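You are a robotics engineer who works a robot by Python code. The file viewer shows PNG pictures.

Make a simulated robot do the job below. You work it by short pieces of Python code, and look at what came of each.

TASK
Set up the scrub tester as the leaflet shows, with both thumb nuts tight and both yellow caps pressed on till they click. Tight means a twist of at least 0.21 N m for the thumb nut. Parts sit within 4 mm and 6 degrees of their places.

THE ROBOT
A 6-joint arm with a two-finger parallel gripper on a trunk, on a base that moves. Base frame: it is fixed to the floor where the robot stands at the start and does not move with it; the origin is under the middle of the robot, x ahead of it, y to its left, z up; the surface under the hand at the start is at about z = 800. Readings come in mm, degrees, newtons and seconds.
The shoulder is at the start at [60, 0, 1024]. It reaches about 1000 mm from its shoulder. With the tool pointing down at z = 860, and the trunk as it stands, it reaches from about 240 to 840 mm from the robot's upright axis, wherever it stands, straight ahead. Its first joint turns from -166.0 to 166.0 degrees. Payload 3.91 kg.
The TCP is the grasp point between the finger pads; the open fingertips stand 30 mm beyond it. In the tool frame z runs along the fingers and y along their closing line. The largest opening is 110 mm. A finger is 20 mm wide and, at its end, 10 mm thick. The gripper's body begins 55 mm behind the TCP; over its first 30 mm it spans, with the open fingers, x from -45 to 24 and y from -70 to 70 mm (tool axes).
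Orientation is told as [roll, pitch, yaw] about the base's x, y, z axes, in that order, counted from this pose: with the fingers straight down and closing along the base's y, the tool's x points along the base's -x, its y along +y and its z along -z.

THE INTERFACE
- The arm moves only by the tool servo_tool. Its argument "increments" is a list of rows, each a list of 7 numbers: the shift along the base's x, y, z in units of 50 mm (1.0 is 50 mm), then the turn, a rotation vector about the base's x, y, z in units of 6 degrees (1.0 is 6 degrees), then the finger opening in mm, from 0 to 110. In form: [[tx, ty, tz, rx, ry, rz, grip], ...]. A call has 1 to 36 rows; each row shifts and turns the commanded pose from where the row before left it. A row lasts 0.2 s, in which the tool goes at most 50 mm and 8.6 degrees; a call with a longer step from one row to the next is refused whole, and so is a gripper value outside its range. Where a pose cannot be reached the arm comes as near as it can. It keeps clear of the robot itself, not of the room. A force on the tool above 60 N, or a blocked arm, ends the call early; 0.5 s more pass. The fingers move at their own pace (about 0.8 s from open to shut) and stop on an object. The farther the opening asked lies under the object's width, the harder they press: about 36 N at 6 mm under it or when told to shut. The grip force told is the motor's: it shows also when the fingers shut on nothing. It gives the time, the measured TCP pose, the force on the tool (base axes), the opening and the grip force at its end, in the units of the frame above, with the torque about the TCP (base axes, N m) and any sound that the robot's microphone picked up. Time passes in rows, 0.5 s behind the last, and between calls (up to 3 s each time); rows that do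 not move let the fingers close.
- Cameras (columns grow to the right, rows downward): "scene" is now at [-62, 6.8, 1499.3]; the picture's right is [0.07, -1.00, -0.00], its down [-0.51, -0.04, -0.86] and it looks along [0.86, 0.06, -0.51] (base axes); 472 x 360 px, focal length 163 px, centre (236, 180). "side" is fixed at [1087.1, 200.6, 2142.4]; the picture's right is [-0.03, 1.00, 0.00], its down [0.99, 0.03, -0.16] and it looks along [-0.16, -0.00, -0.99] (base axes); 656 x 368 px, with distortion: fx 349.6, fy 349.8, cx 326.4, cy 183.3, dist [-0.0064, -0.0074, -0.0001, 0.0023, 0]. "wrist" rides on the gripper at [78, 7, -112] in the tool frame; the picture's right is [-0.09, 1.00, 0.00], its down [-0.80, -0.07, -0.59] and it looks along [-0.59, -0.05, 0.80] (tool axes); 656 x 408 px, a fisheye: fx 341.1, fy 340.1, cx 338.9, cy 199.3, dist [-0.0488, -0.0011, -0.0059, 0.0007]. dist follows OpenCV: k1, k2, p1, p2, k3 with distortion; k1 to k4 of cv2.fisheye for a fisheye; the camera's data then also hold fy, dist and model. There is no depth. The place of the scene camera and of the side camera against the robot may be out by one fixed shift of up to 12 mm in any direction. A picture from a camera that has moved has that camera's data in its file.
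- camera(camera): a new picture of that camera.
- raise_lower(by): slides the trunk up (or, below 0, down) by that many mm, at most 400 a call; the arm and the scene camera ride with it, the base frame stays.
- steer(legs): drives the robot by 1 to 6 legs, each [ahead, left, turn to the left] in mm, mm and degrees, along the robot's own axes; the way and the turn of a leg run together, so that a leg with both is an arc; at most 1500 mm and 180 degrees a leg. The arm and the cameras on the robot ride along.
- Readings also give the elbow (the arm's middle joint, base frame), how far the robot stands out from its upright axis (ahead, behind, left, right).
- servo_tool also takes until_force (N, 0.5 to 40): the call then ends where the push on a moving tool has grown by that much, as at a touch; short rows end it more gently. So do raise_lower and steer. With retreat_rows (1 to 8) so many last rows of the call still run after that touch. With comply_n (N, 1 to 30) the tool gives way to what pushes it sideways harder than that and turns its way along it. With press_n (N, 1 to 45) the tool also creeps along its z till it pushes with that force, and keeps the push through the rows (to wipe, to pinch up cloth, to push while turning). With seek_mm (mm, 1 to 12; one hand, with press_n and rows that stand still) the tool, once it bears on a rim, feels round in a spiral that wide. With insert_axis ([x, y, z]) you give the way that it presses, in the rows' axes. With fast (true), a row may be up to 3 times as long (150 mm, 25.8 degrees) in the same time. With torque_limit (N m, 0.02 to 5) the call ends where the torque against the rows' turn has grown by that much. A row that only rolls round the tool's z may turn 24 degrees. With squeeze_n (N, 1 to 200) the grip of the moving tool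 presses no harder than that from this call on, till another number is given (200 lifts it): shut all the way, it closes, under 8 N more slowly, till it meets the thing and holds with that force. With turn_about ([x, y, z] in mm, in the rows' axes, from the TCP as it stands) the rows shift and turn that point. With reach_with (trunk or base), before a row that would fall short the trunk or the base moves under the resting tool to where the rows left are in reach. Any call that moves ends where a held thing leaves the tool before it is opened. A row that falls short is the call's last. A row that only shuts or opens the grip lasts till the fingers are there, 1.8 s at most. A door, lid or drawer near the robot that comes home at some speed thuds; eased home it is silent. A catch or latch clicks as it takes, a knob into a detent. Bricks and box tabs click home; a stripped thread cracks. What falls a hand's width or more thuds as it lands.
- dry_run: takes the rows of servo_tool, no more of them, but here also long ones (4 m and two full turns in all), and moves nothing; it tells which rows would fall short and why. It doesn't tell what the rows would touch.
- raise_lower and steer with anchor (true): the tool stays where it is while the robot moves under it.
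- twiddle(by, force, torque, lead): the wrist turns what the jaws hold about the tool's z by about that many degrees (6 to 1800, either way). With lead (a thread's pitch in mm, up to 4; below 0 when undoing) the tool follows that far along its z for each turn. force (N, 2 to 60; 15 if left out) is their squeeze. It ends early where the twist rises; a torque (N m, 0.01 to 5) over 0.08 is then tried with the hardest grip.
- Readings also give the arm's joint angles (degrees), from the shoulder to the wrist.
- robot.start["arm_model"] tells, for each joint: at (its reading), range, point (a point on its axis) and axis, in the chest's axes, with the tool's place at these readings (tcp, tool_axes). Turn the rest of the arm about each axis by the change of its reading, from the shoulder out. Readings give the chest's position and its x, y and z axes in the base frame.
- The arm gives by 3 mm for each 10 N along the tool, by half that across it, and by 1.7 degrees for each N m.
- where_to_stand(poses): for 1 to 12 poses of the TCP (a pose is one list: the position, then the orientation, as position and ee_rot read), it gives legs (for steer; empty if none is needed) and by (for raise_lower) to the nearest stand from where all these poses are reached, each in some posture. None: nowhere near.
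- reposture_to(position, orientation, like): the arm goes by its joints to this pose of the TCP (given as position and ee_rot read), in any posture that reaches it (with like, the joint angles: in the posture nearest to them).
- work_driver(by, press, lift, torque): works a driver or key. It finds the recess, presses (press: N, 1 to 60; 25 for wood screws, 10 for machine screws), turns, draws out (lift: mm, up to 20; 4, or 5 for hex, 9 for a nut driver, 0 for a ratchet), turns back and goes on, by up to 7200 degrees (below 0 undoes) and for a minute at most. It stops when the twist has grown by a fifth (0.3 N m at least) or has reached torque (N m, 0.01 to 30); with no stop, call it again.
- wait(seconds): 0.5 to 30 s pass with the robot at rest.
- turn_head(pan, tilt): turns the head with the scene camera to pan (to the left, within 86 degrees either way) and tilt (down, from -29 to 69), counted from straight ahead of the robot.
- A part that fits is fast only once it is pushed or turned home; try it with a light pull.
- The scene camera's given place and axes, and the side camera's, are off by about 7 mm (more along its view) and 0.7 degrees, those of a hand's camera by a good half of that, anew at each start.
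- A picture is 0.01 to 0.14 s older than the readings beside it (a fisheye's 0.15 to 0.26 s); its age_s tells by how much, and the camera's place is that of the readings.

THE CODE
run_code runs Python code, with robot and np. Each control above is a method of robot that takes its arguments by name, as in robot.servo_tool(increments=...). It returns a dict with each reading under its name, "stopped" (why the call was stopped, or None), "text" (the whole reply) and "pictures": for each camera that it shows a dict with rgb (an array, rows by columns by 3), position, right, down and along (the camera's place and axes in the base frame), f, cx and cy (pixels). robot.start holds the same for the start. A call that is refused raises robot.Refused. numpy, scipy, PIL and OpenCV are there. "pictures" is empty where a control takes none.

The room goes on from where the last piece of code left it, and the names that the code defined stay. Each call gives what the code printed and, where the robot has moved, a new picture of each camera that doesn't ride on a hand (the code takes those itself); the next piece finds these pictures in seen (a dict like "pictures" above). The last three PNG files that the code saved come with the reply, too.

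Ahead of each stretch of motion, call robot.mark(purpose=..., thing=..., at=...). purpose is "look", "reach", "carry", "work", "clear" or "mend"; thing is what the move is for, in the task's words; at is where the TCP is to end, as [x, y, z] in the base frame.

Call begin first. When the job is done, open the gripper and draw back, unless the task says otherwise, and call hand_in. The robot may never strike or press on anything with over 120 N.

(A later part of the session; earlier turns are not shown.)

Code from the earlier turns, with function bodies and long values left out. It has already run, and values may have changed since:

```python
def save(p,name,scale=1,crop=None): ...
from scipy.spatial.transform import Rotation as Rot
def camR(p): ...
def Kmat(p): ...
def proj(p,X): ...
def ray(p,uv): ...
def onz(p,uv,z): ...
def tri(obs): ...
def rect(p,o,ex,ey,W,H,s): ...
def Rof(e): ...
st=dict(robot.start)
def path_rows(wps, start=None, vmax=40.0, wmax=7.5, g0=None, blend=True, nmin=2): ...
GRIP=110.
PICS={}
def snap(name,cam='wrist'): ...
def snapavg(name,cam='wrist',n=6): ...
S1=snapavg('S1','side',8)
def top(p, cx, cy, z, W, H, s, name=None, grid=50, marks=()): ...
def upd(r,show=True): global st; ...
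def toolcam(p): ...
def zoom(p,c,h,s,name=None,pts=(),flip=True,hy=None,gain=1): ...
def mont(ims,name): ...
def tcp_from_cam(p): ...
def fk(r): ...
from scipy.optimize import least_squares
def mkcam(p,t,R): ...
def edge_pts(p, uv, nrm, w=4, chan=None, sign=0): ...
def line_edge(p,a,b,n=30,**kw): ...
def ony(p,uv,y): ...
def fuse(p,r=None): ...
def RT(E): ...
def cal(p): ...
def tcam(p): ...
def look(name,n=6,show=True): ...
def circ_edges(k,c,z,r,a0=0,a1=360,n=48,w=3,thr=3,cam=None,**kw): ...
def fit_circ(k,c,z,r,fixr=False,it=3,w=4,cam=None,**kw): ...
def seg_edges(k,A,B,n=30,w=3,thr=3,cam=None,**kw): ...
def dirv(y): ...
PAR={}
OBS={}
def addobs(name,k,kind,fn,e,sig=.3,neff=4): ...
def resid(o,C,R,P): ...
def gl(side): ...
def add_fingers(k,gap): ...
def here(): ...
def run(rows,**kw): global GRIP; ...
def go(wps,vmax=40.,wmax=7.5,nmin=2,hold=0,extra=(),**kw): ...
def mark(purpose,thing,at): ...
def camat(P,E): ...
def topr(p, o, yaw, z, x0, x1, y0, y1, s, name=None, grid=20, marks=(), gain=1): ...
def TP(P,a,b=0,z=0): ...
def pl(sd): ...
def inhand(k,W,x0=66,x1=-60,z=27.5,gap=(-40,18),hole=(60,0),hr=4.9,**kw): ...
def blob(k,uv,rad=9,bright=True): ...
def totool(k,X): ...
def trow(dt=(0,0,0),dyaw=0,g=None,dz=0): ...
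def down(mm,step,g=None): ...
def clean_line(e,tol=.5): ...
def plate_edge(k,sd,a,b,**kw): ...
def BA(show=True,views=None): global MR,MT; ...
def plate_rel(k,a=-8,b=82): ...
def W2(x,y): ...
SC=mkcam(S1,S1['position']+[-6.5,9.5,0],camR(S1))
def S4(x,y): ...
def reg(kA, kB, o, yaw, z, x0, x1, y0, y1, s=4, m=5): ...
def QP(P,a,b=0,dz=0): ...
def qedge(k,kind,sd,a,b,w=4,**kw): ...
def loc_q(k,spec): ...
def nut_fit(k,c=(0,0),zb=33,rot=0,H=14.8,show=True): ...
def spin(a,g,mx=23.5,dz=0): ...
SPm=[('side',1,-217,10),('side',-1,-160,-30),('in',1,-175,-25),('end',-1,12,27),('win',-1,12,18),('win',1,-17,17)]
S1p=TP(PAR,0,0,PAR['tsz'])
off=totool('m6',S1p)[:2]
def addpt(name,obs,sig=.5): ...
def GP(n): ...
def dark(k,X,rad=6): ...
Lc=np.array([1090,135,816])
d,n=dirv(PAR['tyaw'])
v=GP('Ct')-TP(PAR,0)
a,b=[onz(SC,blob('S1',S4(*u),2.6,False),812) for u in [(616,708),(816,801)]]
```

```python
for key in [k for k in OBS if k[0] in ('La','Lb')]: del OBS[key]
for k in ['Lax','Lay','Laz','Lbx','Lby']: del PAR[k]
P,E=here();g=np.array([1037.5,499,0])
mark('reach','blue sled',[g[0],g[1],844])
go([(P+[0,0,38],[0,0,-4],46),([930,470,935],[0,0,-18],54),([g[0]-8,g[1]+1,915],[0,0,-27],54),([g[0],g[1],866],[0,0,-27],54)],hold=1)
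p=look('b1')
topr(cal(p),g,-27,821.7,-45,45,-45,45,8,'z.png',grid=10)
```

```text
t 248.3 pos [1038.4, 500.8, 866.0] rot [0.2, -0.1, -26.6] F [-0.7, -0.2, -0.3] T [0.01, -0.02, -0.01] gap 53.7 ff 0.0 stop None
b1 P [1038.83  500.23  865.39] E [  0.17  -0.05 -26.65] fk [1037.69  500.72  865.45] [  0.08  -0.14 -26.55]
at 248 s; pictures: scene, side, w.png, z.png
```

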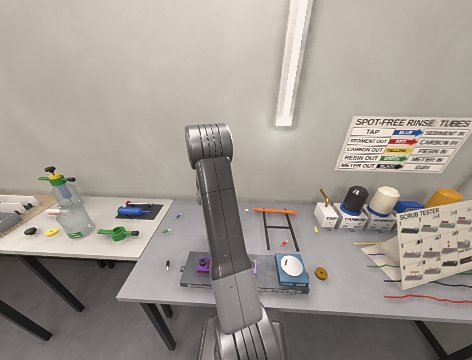

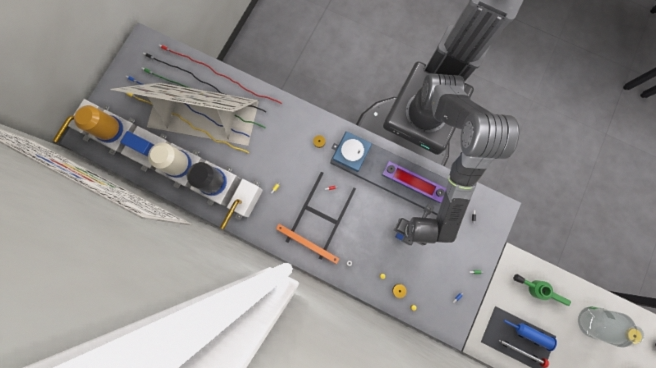

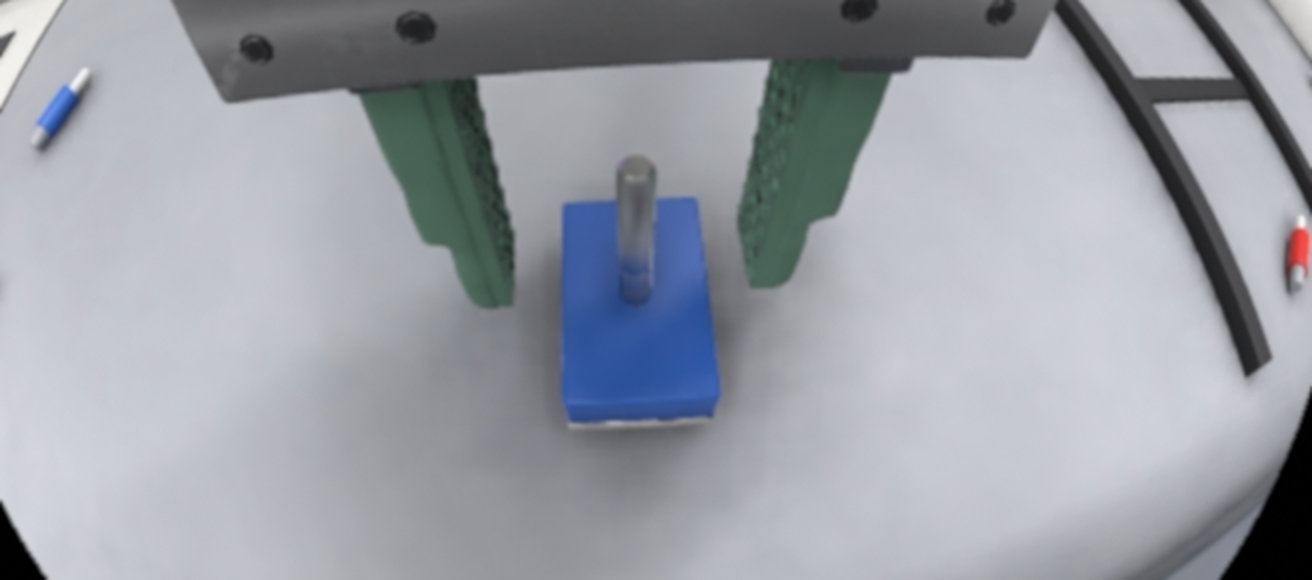

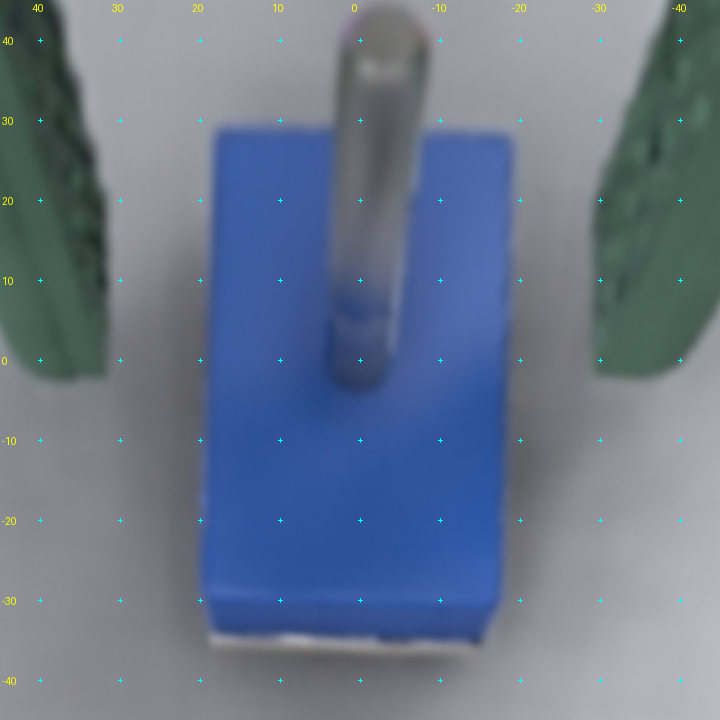

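```python
g2=g-0.2*dirv(-27)[0]+.3*dirv(-27)[1]
go([([g2[0],g2[1],844.3],[0,0,-28.6],46)],vmax=10)
run([[0,0,0,0,0,0,0]],squeeze_n=30)
p=look('b2',show=False);ZB=p['P'][2]-799.7
assert 34<st['finger_gap']<40
def sled_fit(k,cam,c,yaw,z,W=18.6,L=29.5,sg=1):
    # top face of the sled; sg=+1 if the camera is on the local +x side
    d,n=dirv(yaw);c=np.array([c[0],c[1],z]);o={}
    for nm,segs in dict(l=[((sg*27,W),(sg*17,W)),((-sg*18,W),(-sg*27,W))],r=[((sg*27,-W),(sg*17,-W)),((-sg*18,-W),(-sg*27,-W))],far=[((-sg*L,16),(-sg*L,8)),((-sg*L,-10),(-sg*L,-16))],near=[((sg*L,15),(sg*L,-15))]).items():
        e=np.concatenate([seg_edges(k,c+a[0]*d+a[1]*n,c+b[0]*d+b[1]*n,12,cam=cam,w=5,thr=1) for a,b in segs]);X=onz(cam,e,z)-c;o[nm]=np.c_[X@d,X@n]
    return {a:np.round(np.median(v[:,0 if a in('far','near') else 1]),2) for a,v in o.items()}
print(ZB,sled_fit('b2',tcam('b2'),(0,0),0,ZB-22))
P,E=here();t=TP(PAR,101,-.6,849.3+ZB+5);yw=PAR['qyaw']
mark('carry','blue sled',[t[0],t[1],837+ZB])
go([(P+[0,0,55],[0,0,-27],0),([960,515,925],[0,0,20],0),(t+[4,0,20],[0,0,yw-1],0),(t,[0,0,yw],0)],vmax=32,hold=1)
p=look('b3')
zoom(p,(340,160),100,4,'z.png',gain=1.2)
```

```text
t 249.4 pos [1034.4, 497.3, 844.3] rot [-0.2, 0.2, -29.0] F [-0.2, 0.1, -0.1] T [0.02, -0.02, 0.02] gap 46.8 ff 0.1 stop None
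t 250.6 pos [1034.8, 498.4, 845.3] rot [-0.2, -0.2, -29.0] F [0.6, 0.3, 0.0] T [-0.01, -0.01, -0.04] gap 37.2 ff 28.6 stop None
   > mean force: [-0.17, 0.04, -0.1]
b2 P [1034.89  498.56  845.06] E [ -0.22  -0.17 -28.92] fk [1033.8   499.46  844.97] [ -0.1   -0.22 -28.93]
45.36473253594454 {'l': np.float64(18.88), 'r': np.float64(-18.7), 'far': np.float64(-30.71), 'near': np.float64(28.57)}
t 254.2 pos [848.1, 535.6, 899.4] rot [0.1, 0.3, 64.9] F [-0.2, 0.7, -1.1] T [0.01, -0.01, 0.01] gap 37.2 ff 28.5 stop None
b3 P [848.64 535.55 899.44] E [ 0.01  0.31 64.94] fk [848.55 536.58 899.23] [-0.02  0.29 64.86]
at 254 s; pictures: scene, side, w.png, z.png
```

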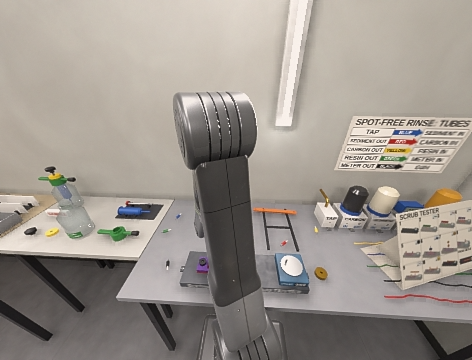

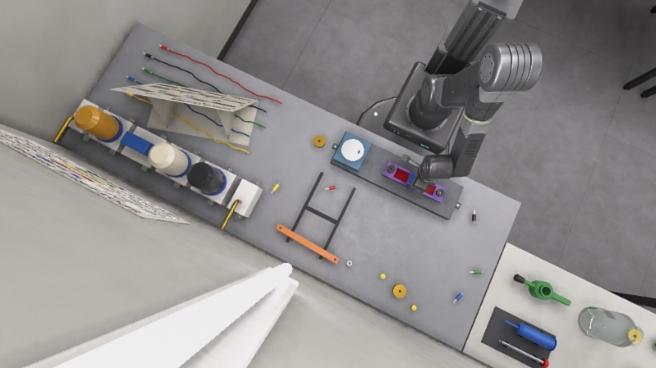

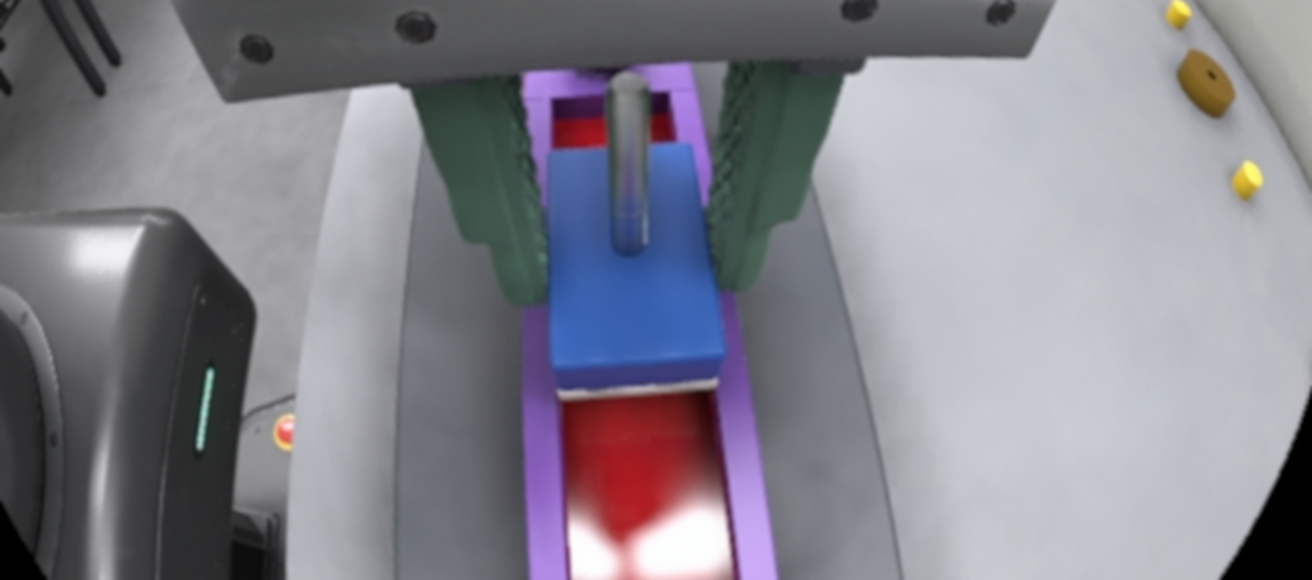

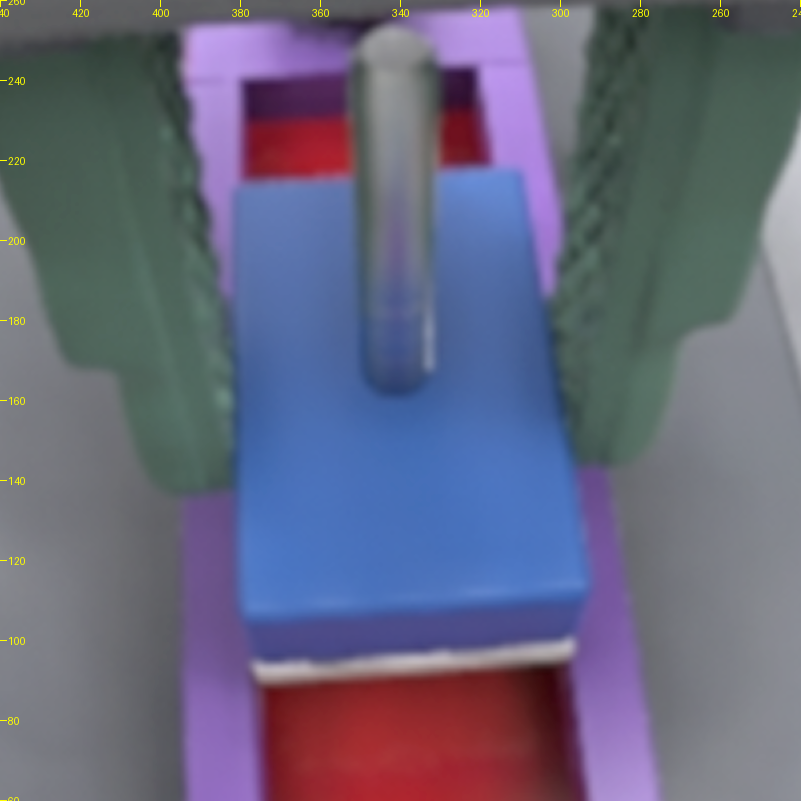

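```python
def win_rel(k):
    o=[]
    for sd in (1,-1):
        e=np.r_[seg_edges(k,QP(PAR,-165,sd*20),QP(PAR,-135,sd*20),20,w=4,chan=[0,0,1],sign=None or 0),seg_edges(k,QP(PAR,-40,sd*20),QP(PAR,-24,sd*20),10,w=4,chan=[0,0,1])]
        T=totool(k,onz(cal(k),clean_line(e,.7),PAR['qz']));o.append(np.polyfit(T[:,0],T[:,1],1)*[57.3,1])
    e=np.r_[seg_edges(k,QP(PAR,-20,17),QP(PAR,-20,4),10,w=4,chan=[0,0,1])]
    x=np.median(totool(k,onz(cal(k),e,PAR['qz']))[:,0])+80
    print(o,'window centre in tool',x,np.mean(o,0)[1],'yaw',np.mean(o,0)[0]);return x,np.mean(o,0)[1]
wx,wy=win_rel('b3');sf=sled_fit('b3',tcam('b3'),(0,0),0,ZB-22);print(sf)
sx,sy=(sf['far']+sf['near'])/2,(sf['l']+sf['r'])/2
dx,dy=wx-1.0-sx,wy-sy;print(dx,dy)
assert abs(dx)<4 and abs(dy)<3
run([trow((dx*.8,dy*.8,0),dz=-1.5)]+down(6,1.5)+down(7,3.5)+down(7,1.2),until_force=5)
p=look('b4')
wx,wy=win_rel('b4');sf=sled_fit('b4',tcam('b4'),(0,0),0,ZB-22);print(sf,p['P'][2]-ZB)
```

```text
[array([ 0.16, 19.75]), array([ -0.01, -19.21])] window centre in tool 3.6198687322514047 0.2694024004157516 yaw 0.07914885134022348
{'l': np.float64(18.79), 'r': np.float64(-18.72), 'far': np.float64(-31.24), 'near': np.float64(28.4)}
4.039868732251405 0.23440240041575144
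Traceback (most recent call last):
  File "code61", line 13, in <module>
    assert abs(dx)<4 and abs(dy)<3
           ^^^^^^^^^^^^^^^^^^^^^^^
AssertionError
at 254 s; pictures: none, as the robot has not moved
```

```python
k='b3'
SPb=[('side',1,-165,-115),('side',-1,-165,-115),('in',1,-165,-130),('in',-1,-165,-130,2.5),('win',1,5,17),('win',1,-18,-13)]
e=np.concatenate([qedge(k,*s) for s in SPb]+[plate_edge(k,1,35,115),plate_edge(k,-1,35,115)])
loc_q(k,[]);print(totool(k,QP(PAR,-100)))
mont([zoom(PICS[k],(340,140),140,3,pts=e),topr(cal(k),QP(PAR,-100),PAR['qyaw'],PAR['qz'],-75,105,-40,40,5,grid=10)],'z.png')
```

```text
mount [ 2.38 -0.73  1.4   0.13 -0.49 -0.21] sd [0.26 0.16 0.41 0.04 0.08 0.05]
tx=805.37(0.19)  ty=443.93(0.18)  tyaw=65.15(0.07)
rms {('pl1_-20', 'g4'): 0.62, ('pl-1_-8', 'g5'): 0.61, ('qend1_-26', 'n13'): 0.68, ('qside1_-210', 'n14'): 0.97, ('qside-1_-210', 'n14'): 0.6, ('qin1_-170', 'n14'): 0.79, ('Ct', 'm4'): 0.69, ('Bt', 'n15'): 0.75, ('Bt', 'n8'): 0.61, ('Bb', 'f4'): 0.61, ('qside-1_-165', 'b3'): 0.67, ('qin1_-165', 'b3'): 0.62} med 0.2 pose corr max [1.07 0.88 2.48 0.08 0.05 0.3 ]
b3 [848.98 535.95 901.92] stud2 in tool [-98.44   1.23  42.34] stud1 [101.6    0.57  43.41]
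[ 1.07  0.24 52.74]
at 254 s; pictures: z.png
```

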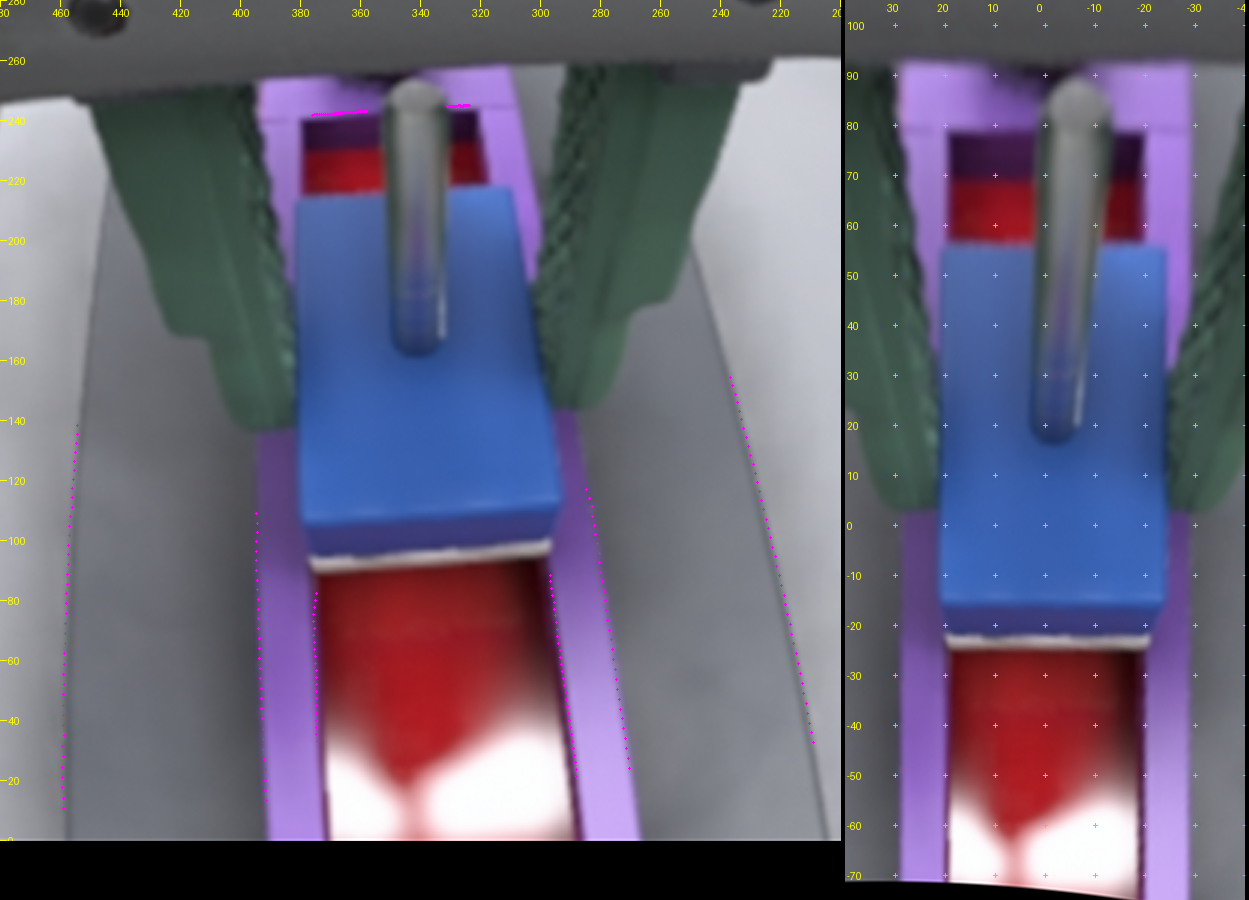

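```python
run([trow((1.6,.2,0),dz=-1.5)]+down(6,1.5)+down(7,3.5)+down(8,1.2),until_force=5)
p=look('b4')
k='b4';e=np.concatenate([qedge(k,*s) for s in SPb[:4]]+[plate_edge(k,1,35,115),plate_edge(k,-1,35,115)])
loc_q(k,[]);print(totool(k,QP(PAR,-100)))
sf=sled_fit('b4',tcam('b4'),(0,0),0,ZB-22);print(sf,p['P'][2]-ZB)
mont([zoom(PICS[k],(340,140),140,3,pts=e),topr(cal(k),QP(PAR,-100),PAR['qyaw'],PAR['qz'],-75,105,-40,40,5,grid=10)],'z.png')
```

```text
t 256.9 pos [847.9, 533.6, 882.4] rot [-0.1, 0.4, 64.8] F [-0.2, 0.3, -0.7] T [0.03, -0.01, 0.01] gap 37.2 ff 28.2 stop stopped in row 11: the force on the tool changed by as much as was asked; the commanded pose now lies on the row's line, as far along as the tool got
   > stopped in row 11: the force on the tool changed by as much as was asked; the commanded pose now lies on the row's line, as far along as the tool got
b4 P [848.27 533.84 882.54] E [-0.07  0.32 64.81] fk [847.35 535.08 883.06] [-0.04  0.31 64.76]
mount [ 2.33 -0.71  1.37  0.13 -0.47 -0.21] sd [0.25 0.16 0.4  0.04 0.08 0.05]
tx=805.38(0.19)  ty=443.94(0.18)  tyaw=65.14(0.07)
rms {('pl1_-20', 'g4'): 0.6, ('pl-1_-8', 'g5'): 0.63, ('qend1_-26', 'n13'): 0.68, ('qside1_-210', 'n14'): 0.97, ('qside-1_-210', 'n14'): 0.6, ('qin1_-170', 'n14'): 0.79, ('Ct', 'm4'): 0.69, ('Bt', 'n15'): 0.74, ('Bt', 'n8'): 0.61, ('Bb', 'f4'): 0.6, ('qside-1_-165', 'b3'): 0.66, ('qin1_-165', 'b3'): 0.61, ('qin1_-165', 'b4'): 1.02} med 0.2 pose corr max [1.06 0.87 2.47 0.08 0.06 0.3 ]
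b4 [847.75 534.08 882.67] stud2 in tool [-100.56    1.14   23.01] stud1 [99.47  0.01 24.14]
[-1.04 -0.09 33.51]
{'l': np.float64(19.19), 'r': np.float64(-18.78), 'far': np.float64(-31.3), 'near': np.float64(28.44)} 837.179210092201
at 257 s; pictures: scene, side, w.png, z.png
```

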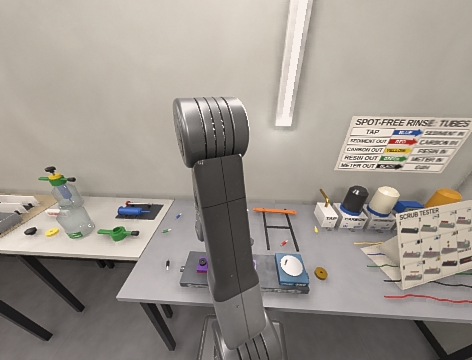

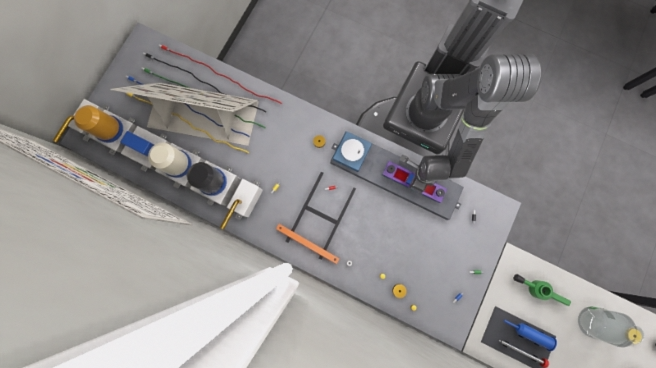

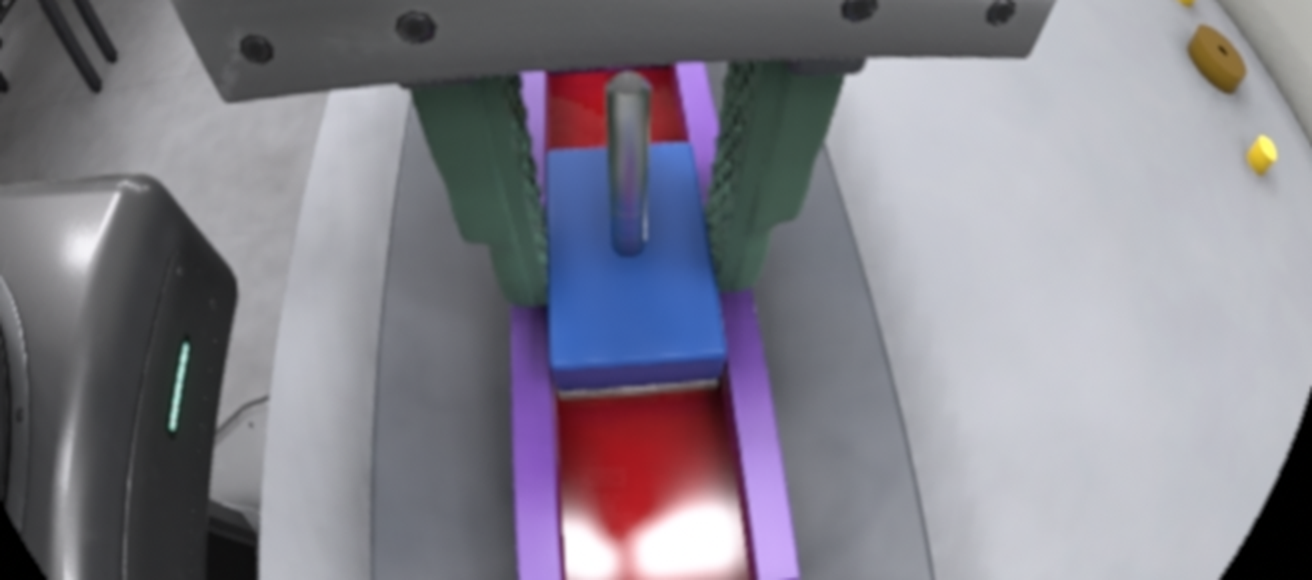

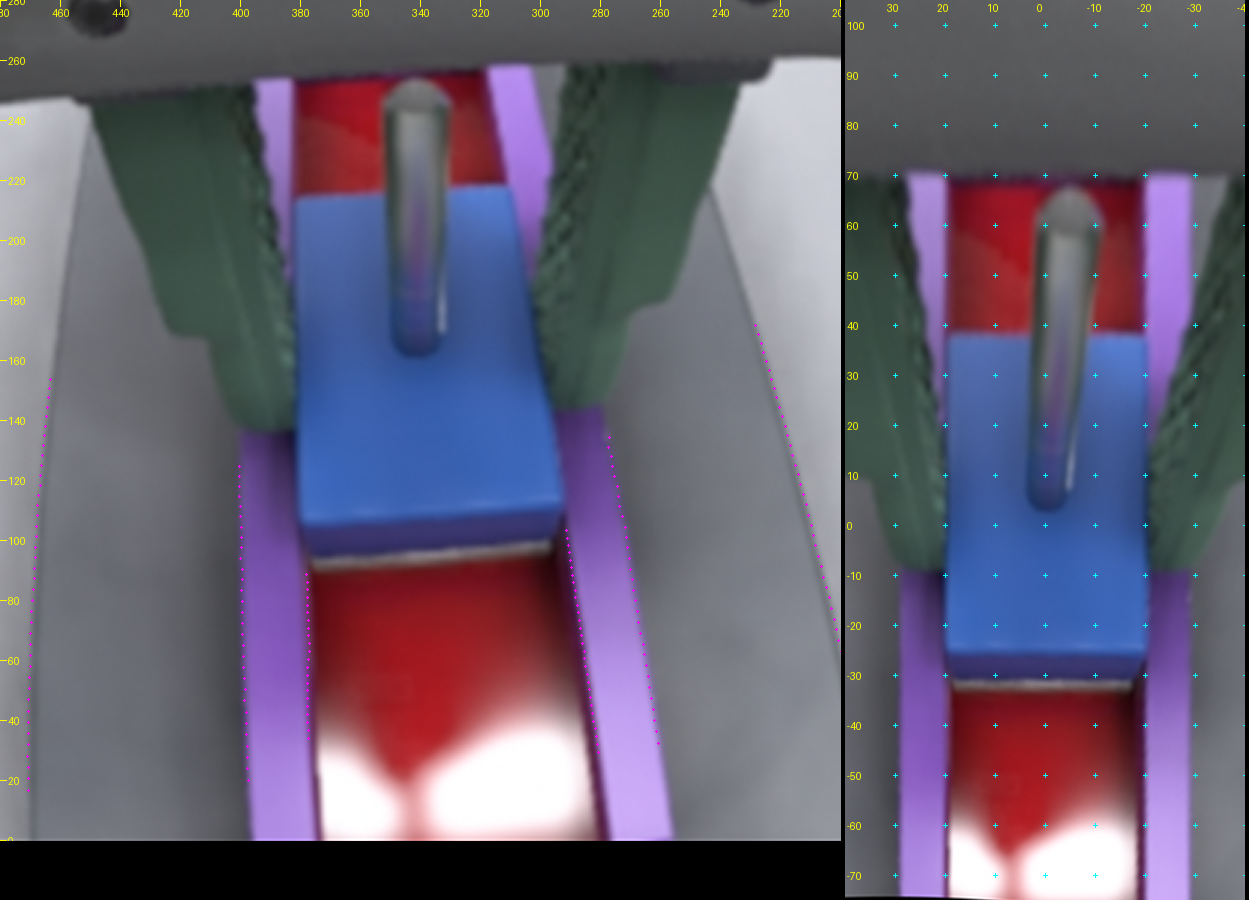

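```python
X,res=tri([(cal('f1'),W2(983,217)),(cal('b3'),W2(1212,75)),(cal('n15'),W2(1276,138)),(cal('f4'),W2(1187,23))]);print(X,res)
ob=[]
for k in ['f1','f3','b3','b4','n15','f4']:
    if k[0]=='f' and k!='f4':
        c,r_,e,m=fit_circ(k,X,X[2],4.4,thr=1);uv=proj(cal(k),[*c,X[2]]);print(k,r_,fit_circ(k,X,X[2],23.7,thr=1)[:2])
    else: uv=dark(k,X,4.5)
    ob.append((k,uv))
addpt('w2',ob)
for k in ['m3','m4','m5']: addobs('w1',k,'pt',lambda P:(P['w1x'],P['w1y'],P['w1z']),dark(k,GP('w1'),4),sig=.6)
BA(['w'])
for k,nm in [('f1','w2'),('f3','w2'),('g1','w1'),('g2','w1')]:
    X=GP(nm);print(k,fit_circ(k,X,X[2],4.4,thr=1)[:2],fit_circ(k,X,X[2],23.7,thr=1)[:2])
```

```text
[1251.7   482.23  814.39] [array([-0.3, -0.1]), array([-0.2,  0.8]), array([-0.3, -0.2]), array([ 0.5, -0.6])]
f1 4.219736946877365 (array([1251.1 ,  482.23]), np.float64(24.003219089301513))
f3 4.251360657445679 (array([1250.71,  483.17]), np.float64(24.00675327044954))
w2 [1251.33  482.64  814.21] [array([0.5, 0.3]), array([-1. , -0.7]), array([-0.2,  0.8]), array([0.2, 0. ]), array([-0.2, -0.3]), array([ 0.3, -0.4])]
mount [ 2.33 -0.69  1.37  0.14 -0.47 -0.2 ] sd [0.25 0.15 0.4  0.04 0.07 0.05]
w1x=689.70(0.42)  w1y=170.74(0.37)  w1z=814.99(0.53)  w2x=1251.27(1.16)  w2y=482.66(0.43)  w2z=814.23(0.96)
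rms {('pl1_-20', 'g4'): 0.6, ('pl-1_-8', 'g5'): 0.62, ('qend1_-26', 'n13'): 0.68, ('qside1_-210', 'n14'): 0.98, ('qside-1_-210', 'n14'): 0.61, ('qin1_-170', 'n14'): 0.79, ('Ct', 'm4'): 0.73, ('Bt', 'n15'): 0.66, ('Bt', 'n8'): 0.63, ('qside-1_-165', 'b3'): 0.65, ('qin1_-165', 'b4'): 1.02} med 0.19 pose corr max [1.07 0.87 2.5  0.08 0.06 0.3 ]
f1 (array([1251.31,  482.54]), np.float64(4.221285106480741)) (array([1251.08,  482.48]), np.float64(24.026930948750216))
f3 (array([1251.23,  482.81]), np.float64(4.255984661385053)) (array([1251.02,  482.7 ]), np.float64(24.042019472727127))
g1 (array([690.02, 170.94]), np.float64(4.040401597369637)) (array([689.74, 170.8 ]), np.float64(23.87237162745435))
g2 (array([689.9 , 170.86]), np.float64(4.049535702083406)) (array([689.66, 170.76]), np.float64(23.900241921216942))
at 257 s; pictures: none, as the robot has not moved
```

```python
P,E=here()
mark('clear','blue sled',P+[0,0,65])
run([[0,0,0,0,0,0,46],[0,0,0,0,0,0,50]])
g=GP('w2')
mark('reach','brass weight',[g[0],g[1],833])
go([(P+[0,0,75],[0,0,64],60),(P+[70,-9,85],[0,0,61],60),([g[0]-35,g[1]+4,905],[0,0,51],60),([g[0],g[1],880],[0,0,50],60),([g[0],g[1],852],[0,0,50],60)],hold=1)
p=look('w1')
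c,r_,e,m=fit_circ('w1',g,814.4,4.2,thr=1);print(c,r_,m,fit_circ('w1',c,814.4,24,thr=1)[:2])
```

```text
t 257.9 pos [847.5, 533.3, 882.8] rot [0.0, 0.3, 65.3] F [-0.9, -0.3, 0.5] T [0.02, 0.0, -0.01] gap 50.3 ff 0.0 stop None
   > mean force: [-0.03, -0.1, 0.0]
t 261.4 pos [1253.2, 481.6, 850.0] rot [0.0, -0.3, 49.8] F [-0.3, 0.1, 0.0] T [0.02, 0.05, 0.0] gap 59.2 ff 0.1 stop None
w1 P [1253.23  481.94  849.98] E [ 0.03 -0.28 49.8 ] fk [1252.09  482.27  850.18] [ 0.04 -0.24 49.8 ]
[1250.36  482.38] 4.3885151693476105 0.05075796775571595 (array([1250.37,  482.32]), np.float64(24.24450796658058))
at 261 s; pictures: scene, side, w.png
```

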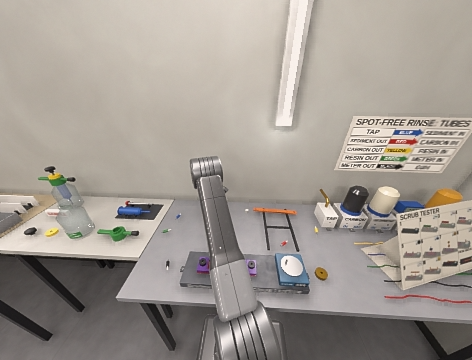

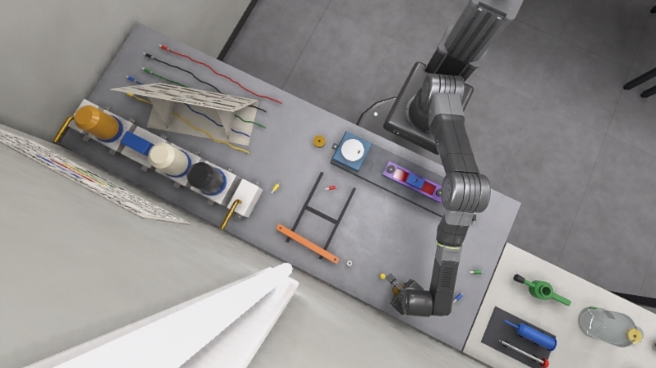

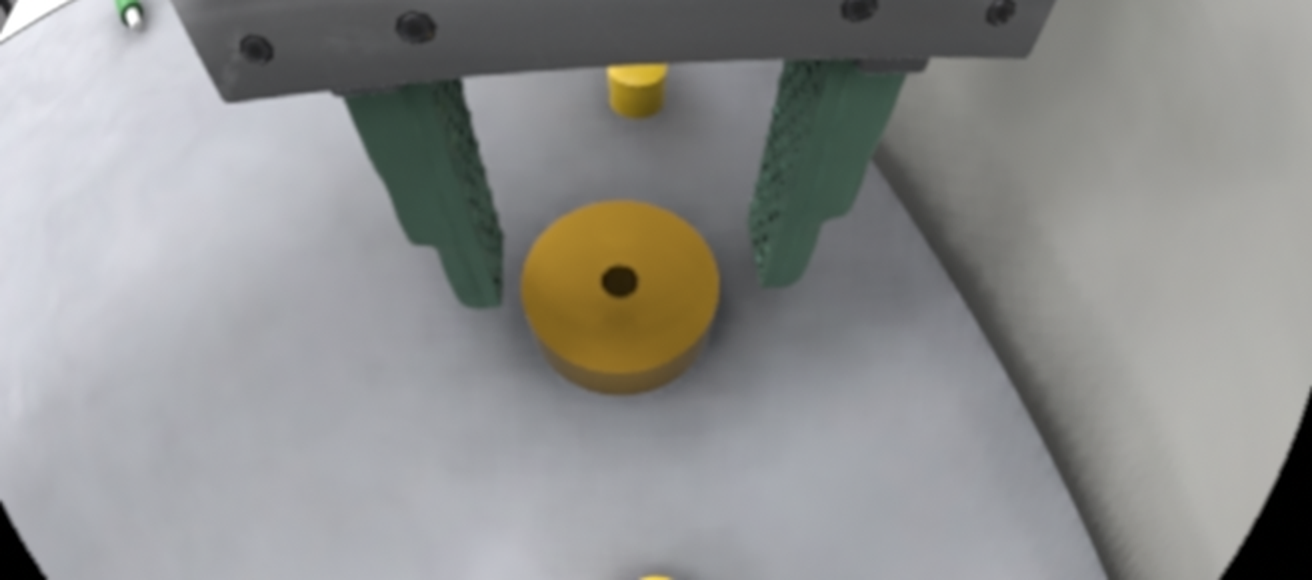

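```python
# running estimate of the commanded pose (arrival errors mostly do not persist)
CMD=[(np.r_[g[:2],852]+PICS['w1']['P'])/2,(np.array([0,0,50.])+PICS['w1']['E'])/2,.5]
def run(rows,**kw):
    global GRIP
    rows=[[float(x) for x in r] for r in rows]
    r=robot.servo_tool(increments=rows,**kw);GRIP=rows[-1][6];upd(r)
    P,E=here();A=np.array(rows)
    if r['stopped'] or 'press_n' in kw or 'comply_n' in kw: CMD[:]=[P,E,1.]
    elif abs(A[:,:6]).sum()>0:
        R=Rof(CMD[1])
        for a in A: R=Rot.from_rotvec(a[3:6]*6,degrees=True)*R
        p0=CMD[0]+A[:,:3].sum(0)*50;e0=R.as_euler('xyz',degrees=True);K=CMD[2]/(CMD[2]+1)
        print('   arrival error',P-p0,E-e0)
        CMD[:]=[p0+K*(P-p0),e0+K*(E-e0),max(.25,CMD[2]*(1-K))]
    return r
def go(wps,vmax=40.,wmax=7.5,nmin=2,hold=0,extra=(),pers=0.,**kw):
    P,E=here();s0=(CMD[0]+pers*(P-CMD[0]),CMD[1]+pers*(E-CMD[1]))
    rows=path_rows(wps,start=s0,vmax=vmax,wmax=wmax,nmin=nmin)+list(extra)
    rows+=[[0,0,0,0,0,0,rows[-1][6]]]*hold
    return run(rows,**kw)
def disc_fit(k,c,zt,H,R,show=True,a_top=((-60,60),(120,240)),a_bot=(-50,50)):
    # upright cylinder in the tool frame: top rim and front bottom rim; R fixed
    q=tcam(k);x=np.array([c[0],c[1],zt,H],float)
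    for it in range(2):
        et=np.concatenate([circ_edges(k,x[:2],x[2],R,a0,a1,24,cam=q,thr=.7,w=3.5 if it==0 else 2) for a0,a1 in a_top])
        eb=circ_edges(k,x[:2],x[2]+x[3],R,*a_bot,24,cam=q,thr=.7,w=3.5 if it==0 else 2)
        f=lambda x:np.r_[np.linalg.norm(onz(q,et,x[2])[:,:2]-x[:2],axis=1)-R,np.linalg.norm(onz(q,eb,x[2]+x[3])[:,:2]-x[:2],axis=1)-R]
        s=least_squares(f,x,loss='cauchy',f_scale=.15);x=s.x
    if show:print(k,'x,y,ztop,H',x,np.median(abs(s.fun)))
    return x
x=disc_fit('w1',totool('w1',[*c,814.4]),35.5,14.5,24,a_top=((-80,80),(100,260)))
g=np.array([1250.4,482.2,0])
go([([g[0],g[1],832.5],[0,0,50],56)],vmax=9,pers=.3)
run([[0,0,0,0,0,0,0]],squeeze_n=36)
p=look('w2',show=False);ZB=p['P'][2]-799.7;print(ZB)
assert 45<st['finger_gap']<50
x=disc_fit('w2',(0,0),ZB-14.5,14.5,24)
PIN=TP(PAR,100.8,-.5,909.6)
P,E=here();t=PIN+[0,0,ZB+12]+dirv(-25)[0]*32
mark('carry','brass weight',[PIN[0],PIN[1],859+ZB])
go([(P+[-3,0,50],[0,0,51],0),([1060,505,955],[0,0,59],0),(t+[25,-3,6],[0,0,65],0),(t,[0,0,65],0)],vmax=36,hold=1)
p=look('w3')
x=disc_fit('w3',(0,0),ZB-14.5,14.5,24)
zoom(p,(370,130),90,5,'z.png',pts=proj(cal(p),[PIN,PIN-[0,0,50.4]]),gain=1.2)
```

```text
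w1 x,y,ztop,H [ 2.37  2.44 34.41 15.92] 0.05683444916616587
t 262.5 pos [1249.9, 482.8, 830.7] rot [0.0, -0.2, 49.8] F [0.2, 0.3, -0.2] T [0.04, -0.02, -0.01] gap 56.2 ff 0.0 stop None
   arrival error [ 0.31  0.56 -1.76] [-0.01 -0.28 -0.19]
t 263.6 pos [1250.2, 482.5, 830.8] rot [0.1, 0.3, 49.9] F [-1.3, 0.0, -0.4] T [0.01, 0.0, 0.04] gap 47.5 ff 36.3 stop None
   > mean force: [-0.1, 0.01, 0.08]
w2 P [1250.06  482.52  831.99] E [ 0.11  0.26 49.87] fk [1250.13  481.93  832.99] [-0.07  0.25 49.9 ]
32.28820204960789
w2 x,y,ztop,H [-0.6   0.02 15.78 15.72] 0.043265301383529575
t 267.2 pos [878.4, 520.8, 955.1] rot [-0.1, 0.1, 65.1] F [0.1, 0.1, -2.2] T [-0.03, 0.02, -0.03] gap 47.5 ff 35.6 stop None
   arrival error [1.32 0.09 0.66] [-0.1   0.09  0.06]
w3 P [878.53 521.76 954.55] E [-0.1   0.09 65.06] fk [877.51 522.42 954.41] [-0.17  0.14 65.16]
w3 x,y,ztop,H [-0.45  0.06 15.57 15.41] 0.06840723168672547
at 267 s; pictures: scene, side, w.png, z.png
```

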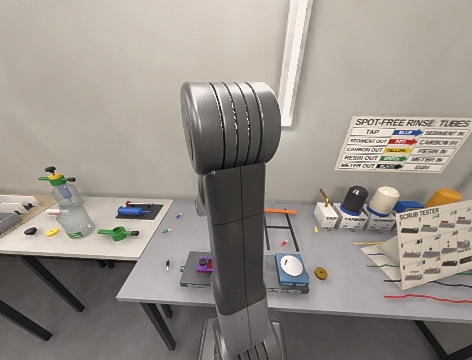

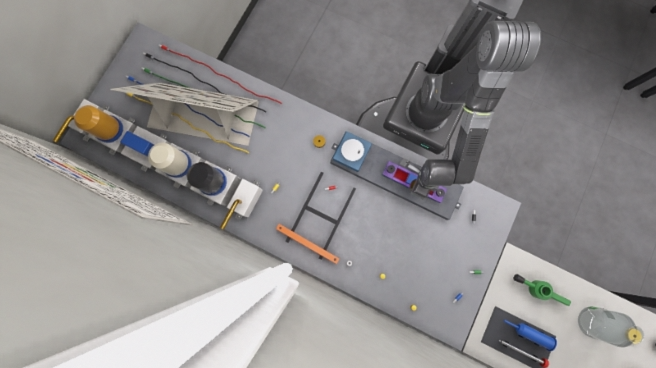

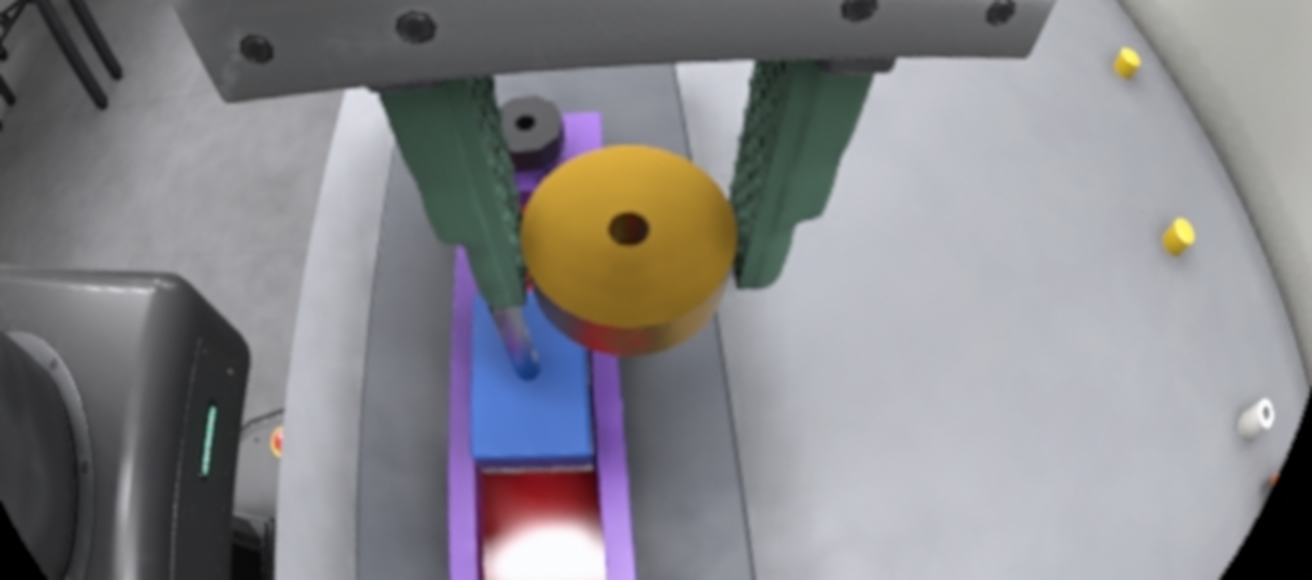

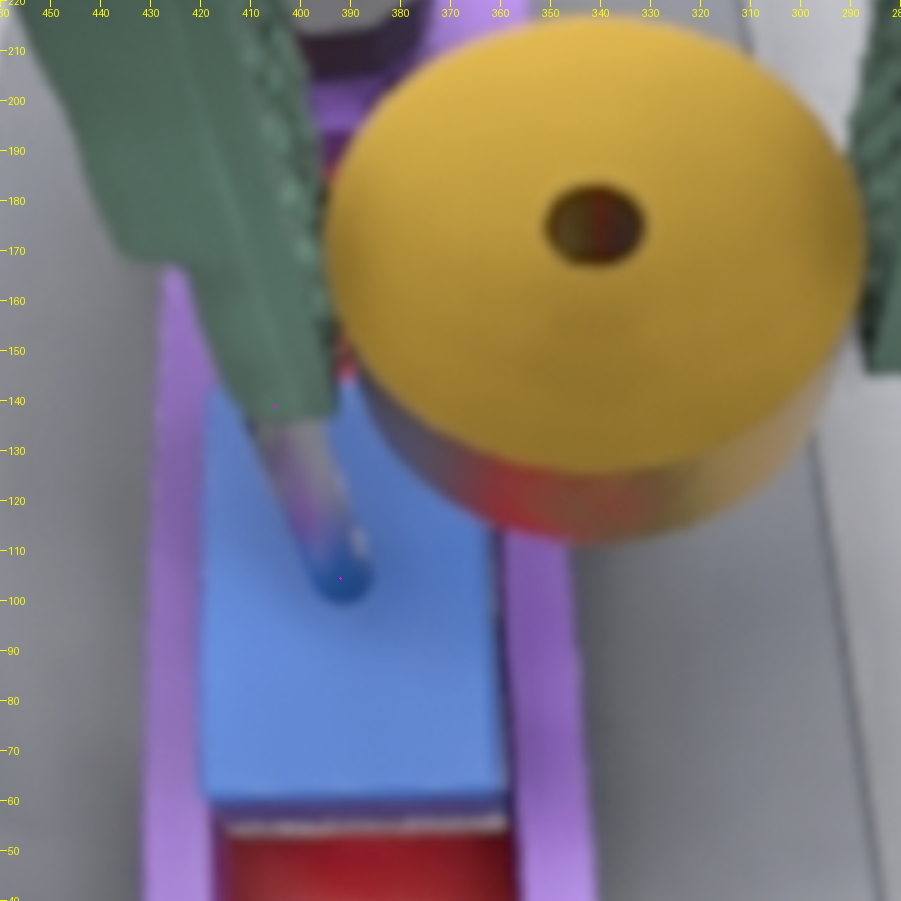

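```python
cw=np.array([-.75,.05])
t=PIN-RT([0,0,65])@np.r_[cw,0]+[0,0,32+4.5]
go([(t+[1,0,2.5],[0,0,65],0),(t,[0,0,65],0)],vmax=10,hold=2)
p=look('w4')
def sled_loc(k,show=True):
    q=cal(k);d,n=dirv(65);c=np.r_[PIN[:2],859.2];o={};pts=[]
    for nm,(a,b) in dict(l=((-27,18.8),(-9,18.8)),r=((-27,-18.8),(-9,-18.8)),near=((-29.8,15),(-29.8,-15))).items():
        e=seg_edges(k,c+a[0]*d+a[1]*n,c+b[0]*d+b[1]*n,14,w=3.5,thr=1,chan=[-.3,1,.3] if nm=='near' else [-1,1,.2]);X=onz(q,e,859.2)-c;o[nm]=np.median(X@(d if nm=='near' else n));pts+=list(e)
    pin=PIN+(o['near']+29.85)*d+(o['l']+o['r'])/2*n
    print(k,{a:round(float(b),2) for a,b in o.items()},'pin',pin,'in tool',totool(k,pin))
    if show: zoom(PICS[k],proj(q,c),60,7,'z.png',pts=pts+[proj(q,pin-[0,0,50.4])],gain=1.2)
    return pin
sled_loc('b4');sled_loc('w3');pin=sled_loc('w4')
```

```text
t 268.9 pos [847.5, 534.8, 946.8] rot [-0.1, 0.1, 65.1] F [-0.1, -0.4, -2.3] T [-0.02, -0.04, -0.03] gap 47.5 ff 35.8 stop None
   > mean force: [0.45, 0.34, -2.42]
   arrival error [-0.21  0.71  0.46] [-0.09  0.12  0.12]
w4 P [847.72 535.2  946.56] E [-0.09  0.12 65.12] fk [846.74 535.01 946.09] [-0.09  0.17 65.07]
b4 {'l': 19.0, 'r': -18.76, 'near': -29.71} pin [848.16 535.37 909.6 ] in tool [ -1.12   0.14 -26.94]
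w3 {'l': 18.6, 'r': -19.49, 'near': -29.77} pin [848.64 535.08 909.6 ] in tool [ 0.45 32.79 44.89]
w4 {'l': 18.98, 'r': -18.86, 'near': -29.19} pin [848.43 535.81 909.6 ] in tool [-0.93 -0.32 36.96]
at 269 s; pictures: scene, side, w.png, z.png
```

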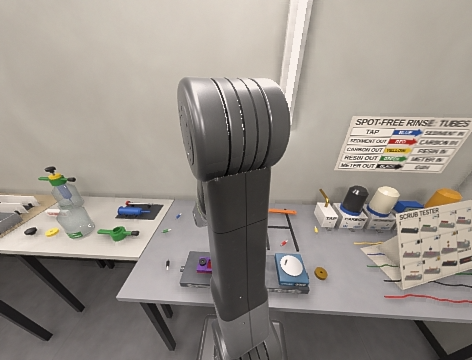

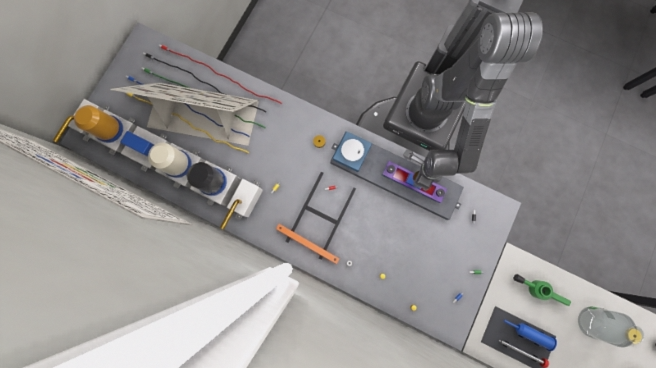

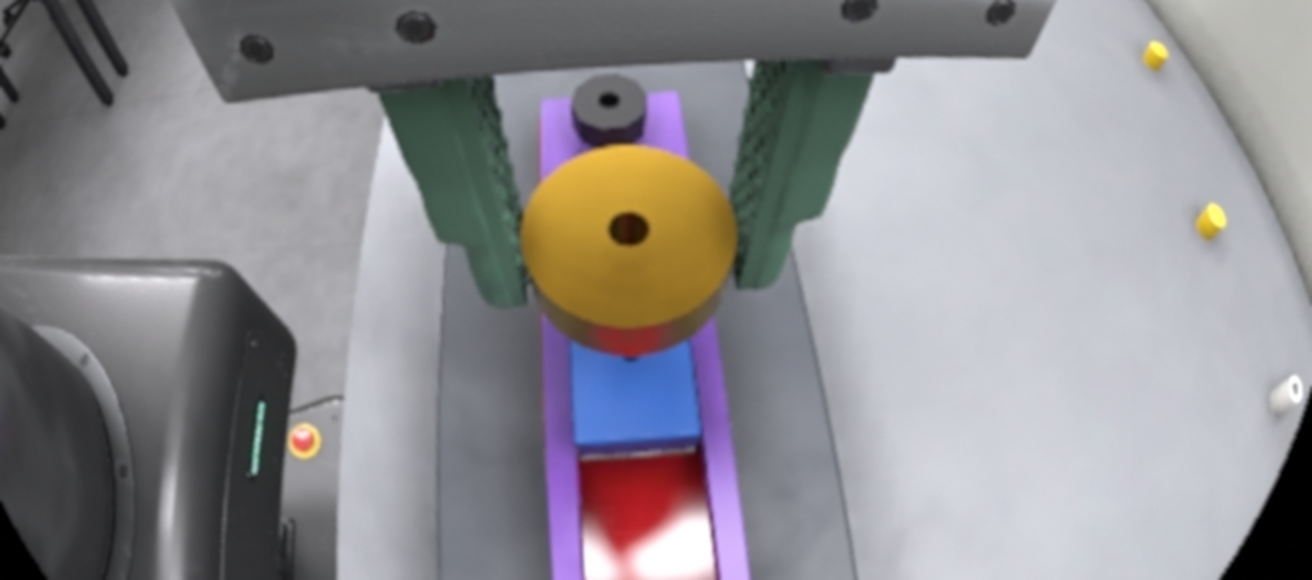

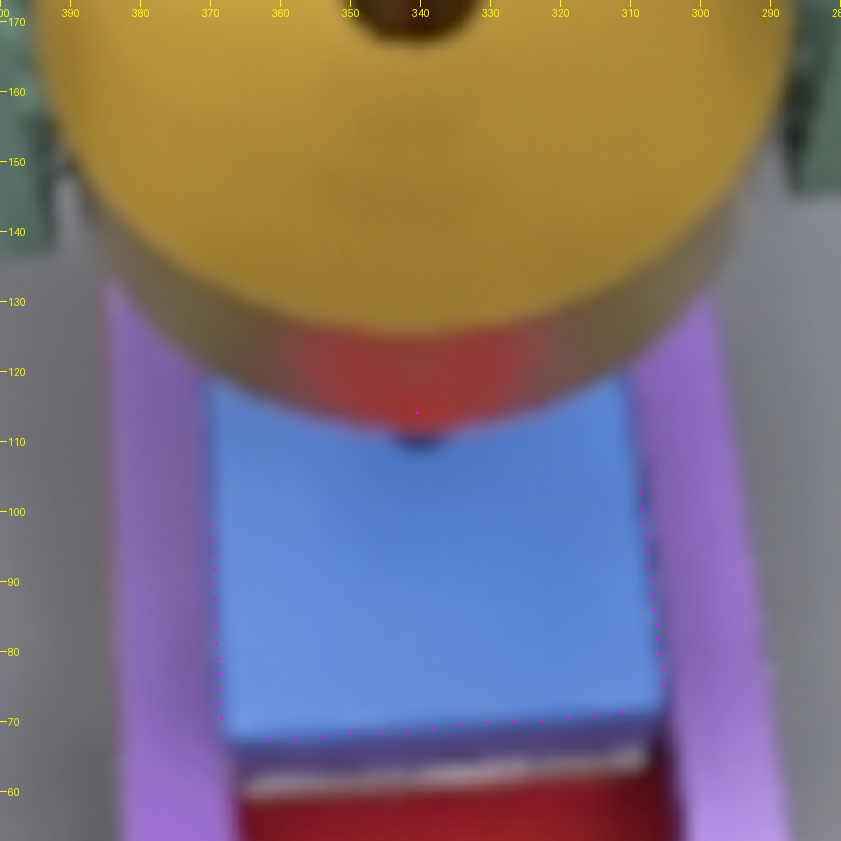

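```python
run([trow((-.2,-.35,0),dz=-2)]+down(9,1.3)+down(40,4.5)+down(8,1.2),until_force=5)
p=look('w5')
```

```text
t 274.0 pos [848.6, 533.8, 890.4] rot [-0.1, 0.1, 65.1] F [0.1, -0.3, -2.0] T [0.02, 0.02, -0.01] gap 47.5 ff 35.8 stop stopped in row 23: the force on the tool changed by as much as was asked; the commanded pose now lies on the row's line, as far along as the tool got
   > stopped in row 23: the force on the tool changed by as much as was asked; the commanded pose now lies on the row's line, as far along as the tool got
w5 P [849.14 534.45 890.71] E [-0.11  0.09 65.1 ] fk [849.13 534.99 891.22] [-0.18  0.14 65.18]
at 274 s; pictures: scene, side, w.png
```

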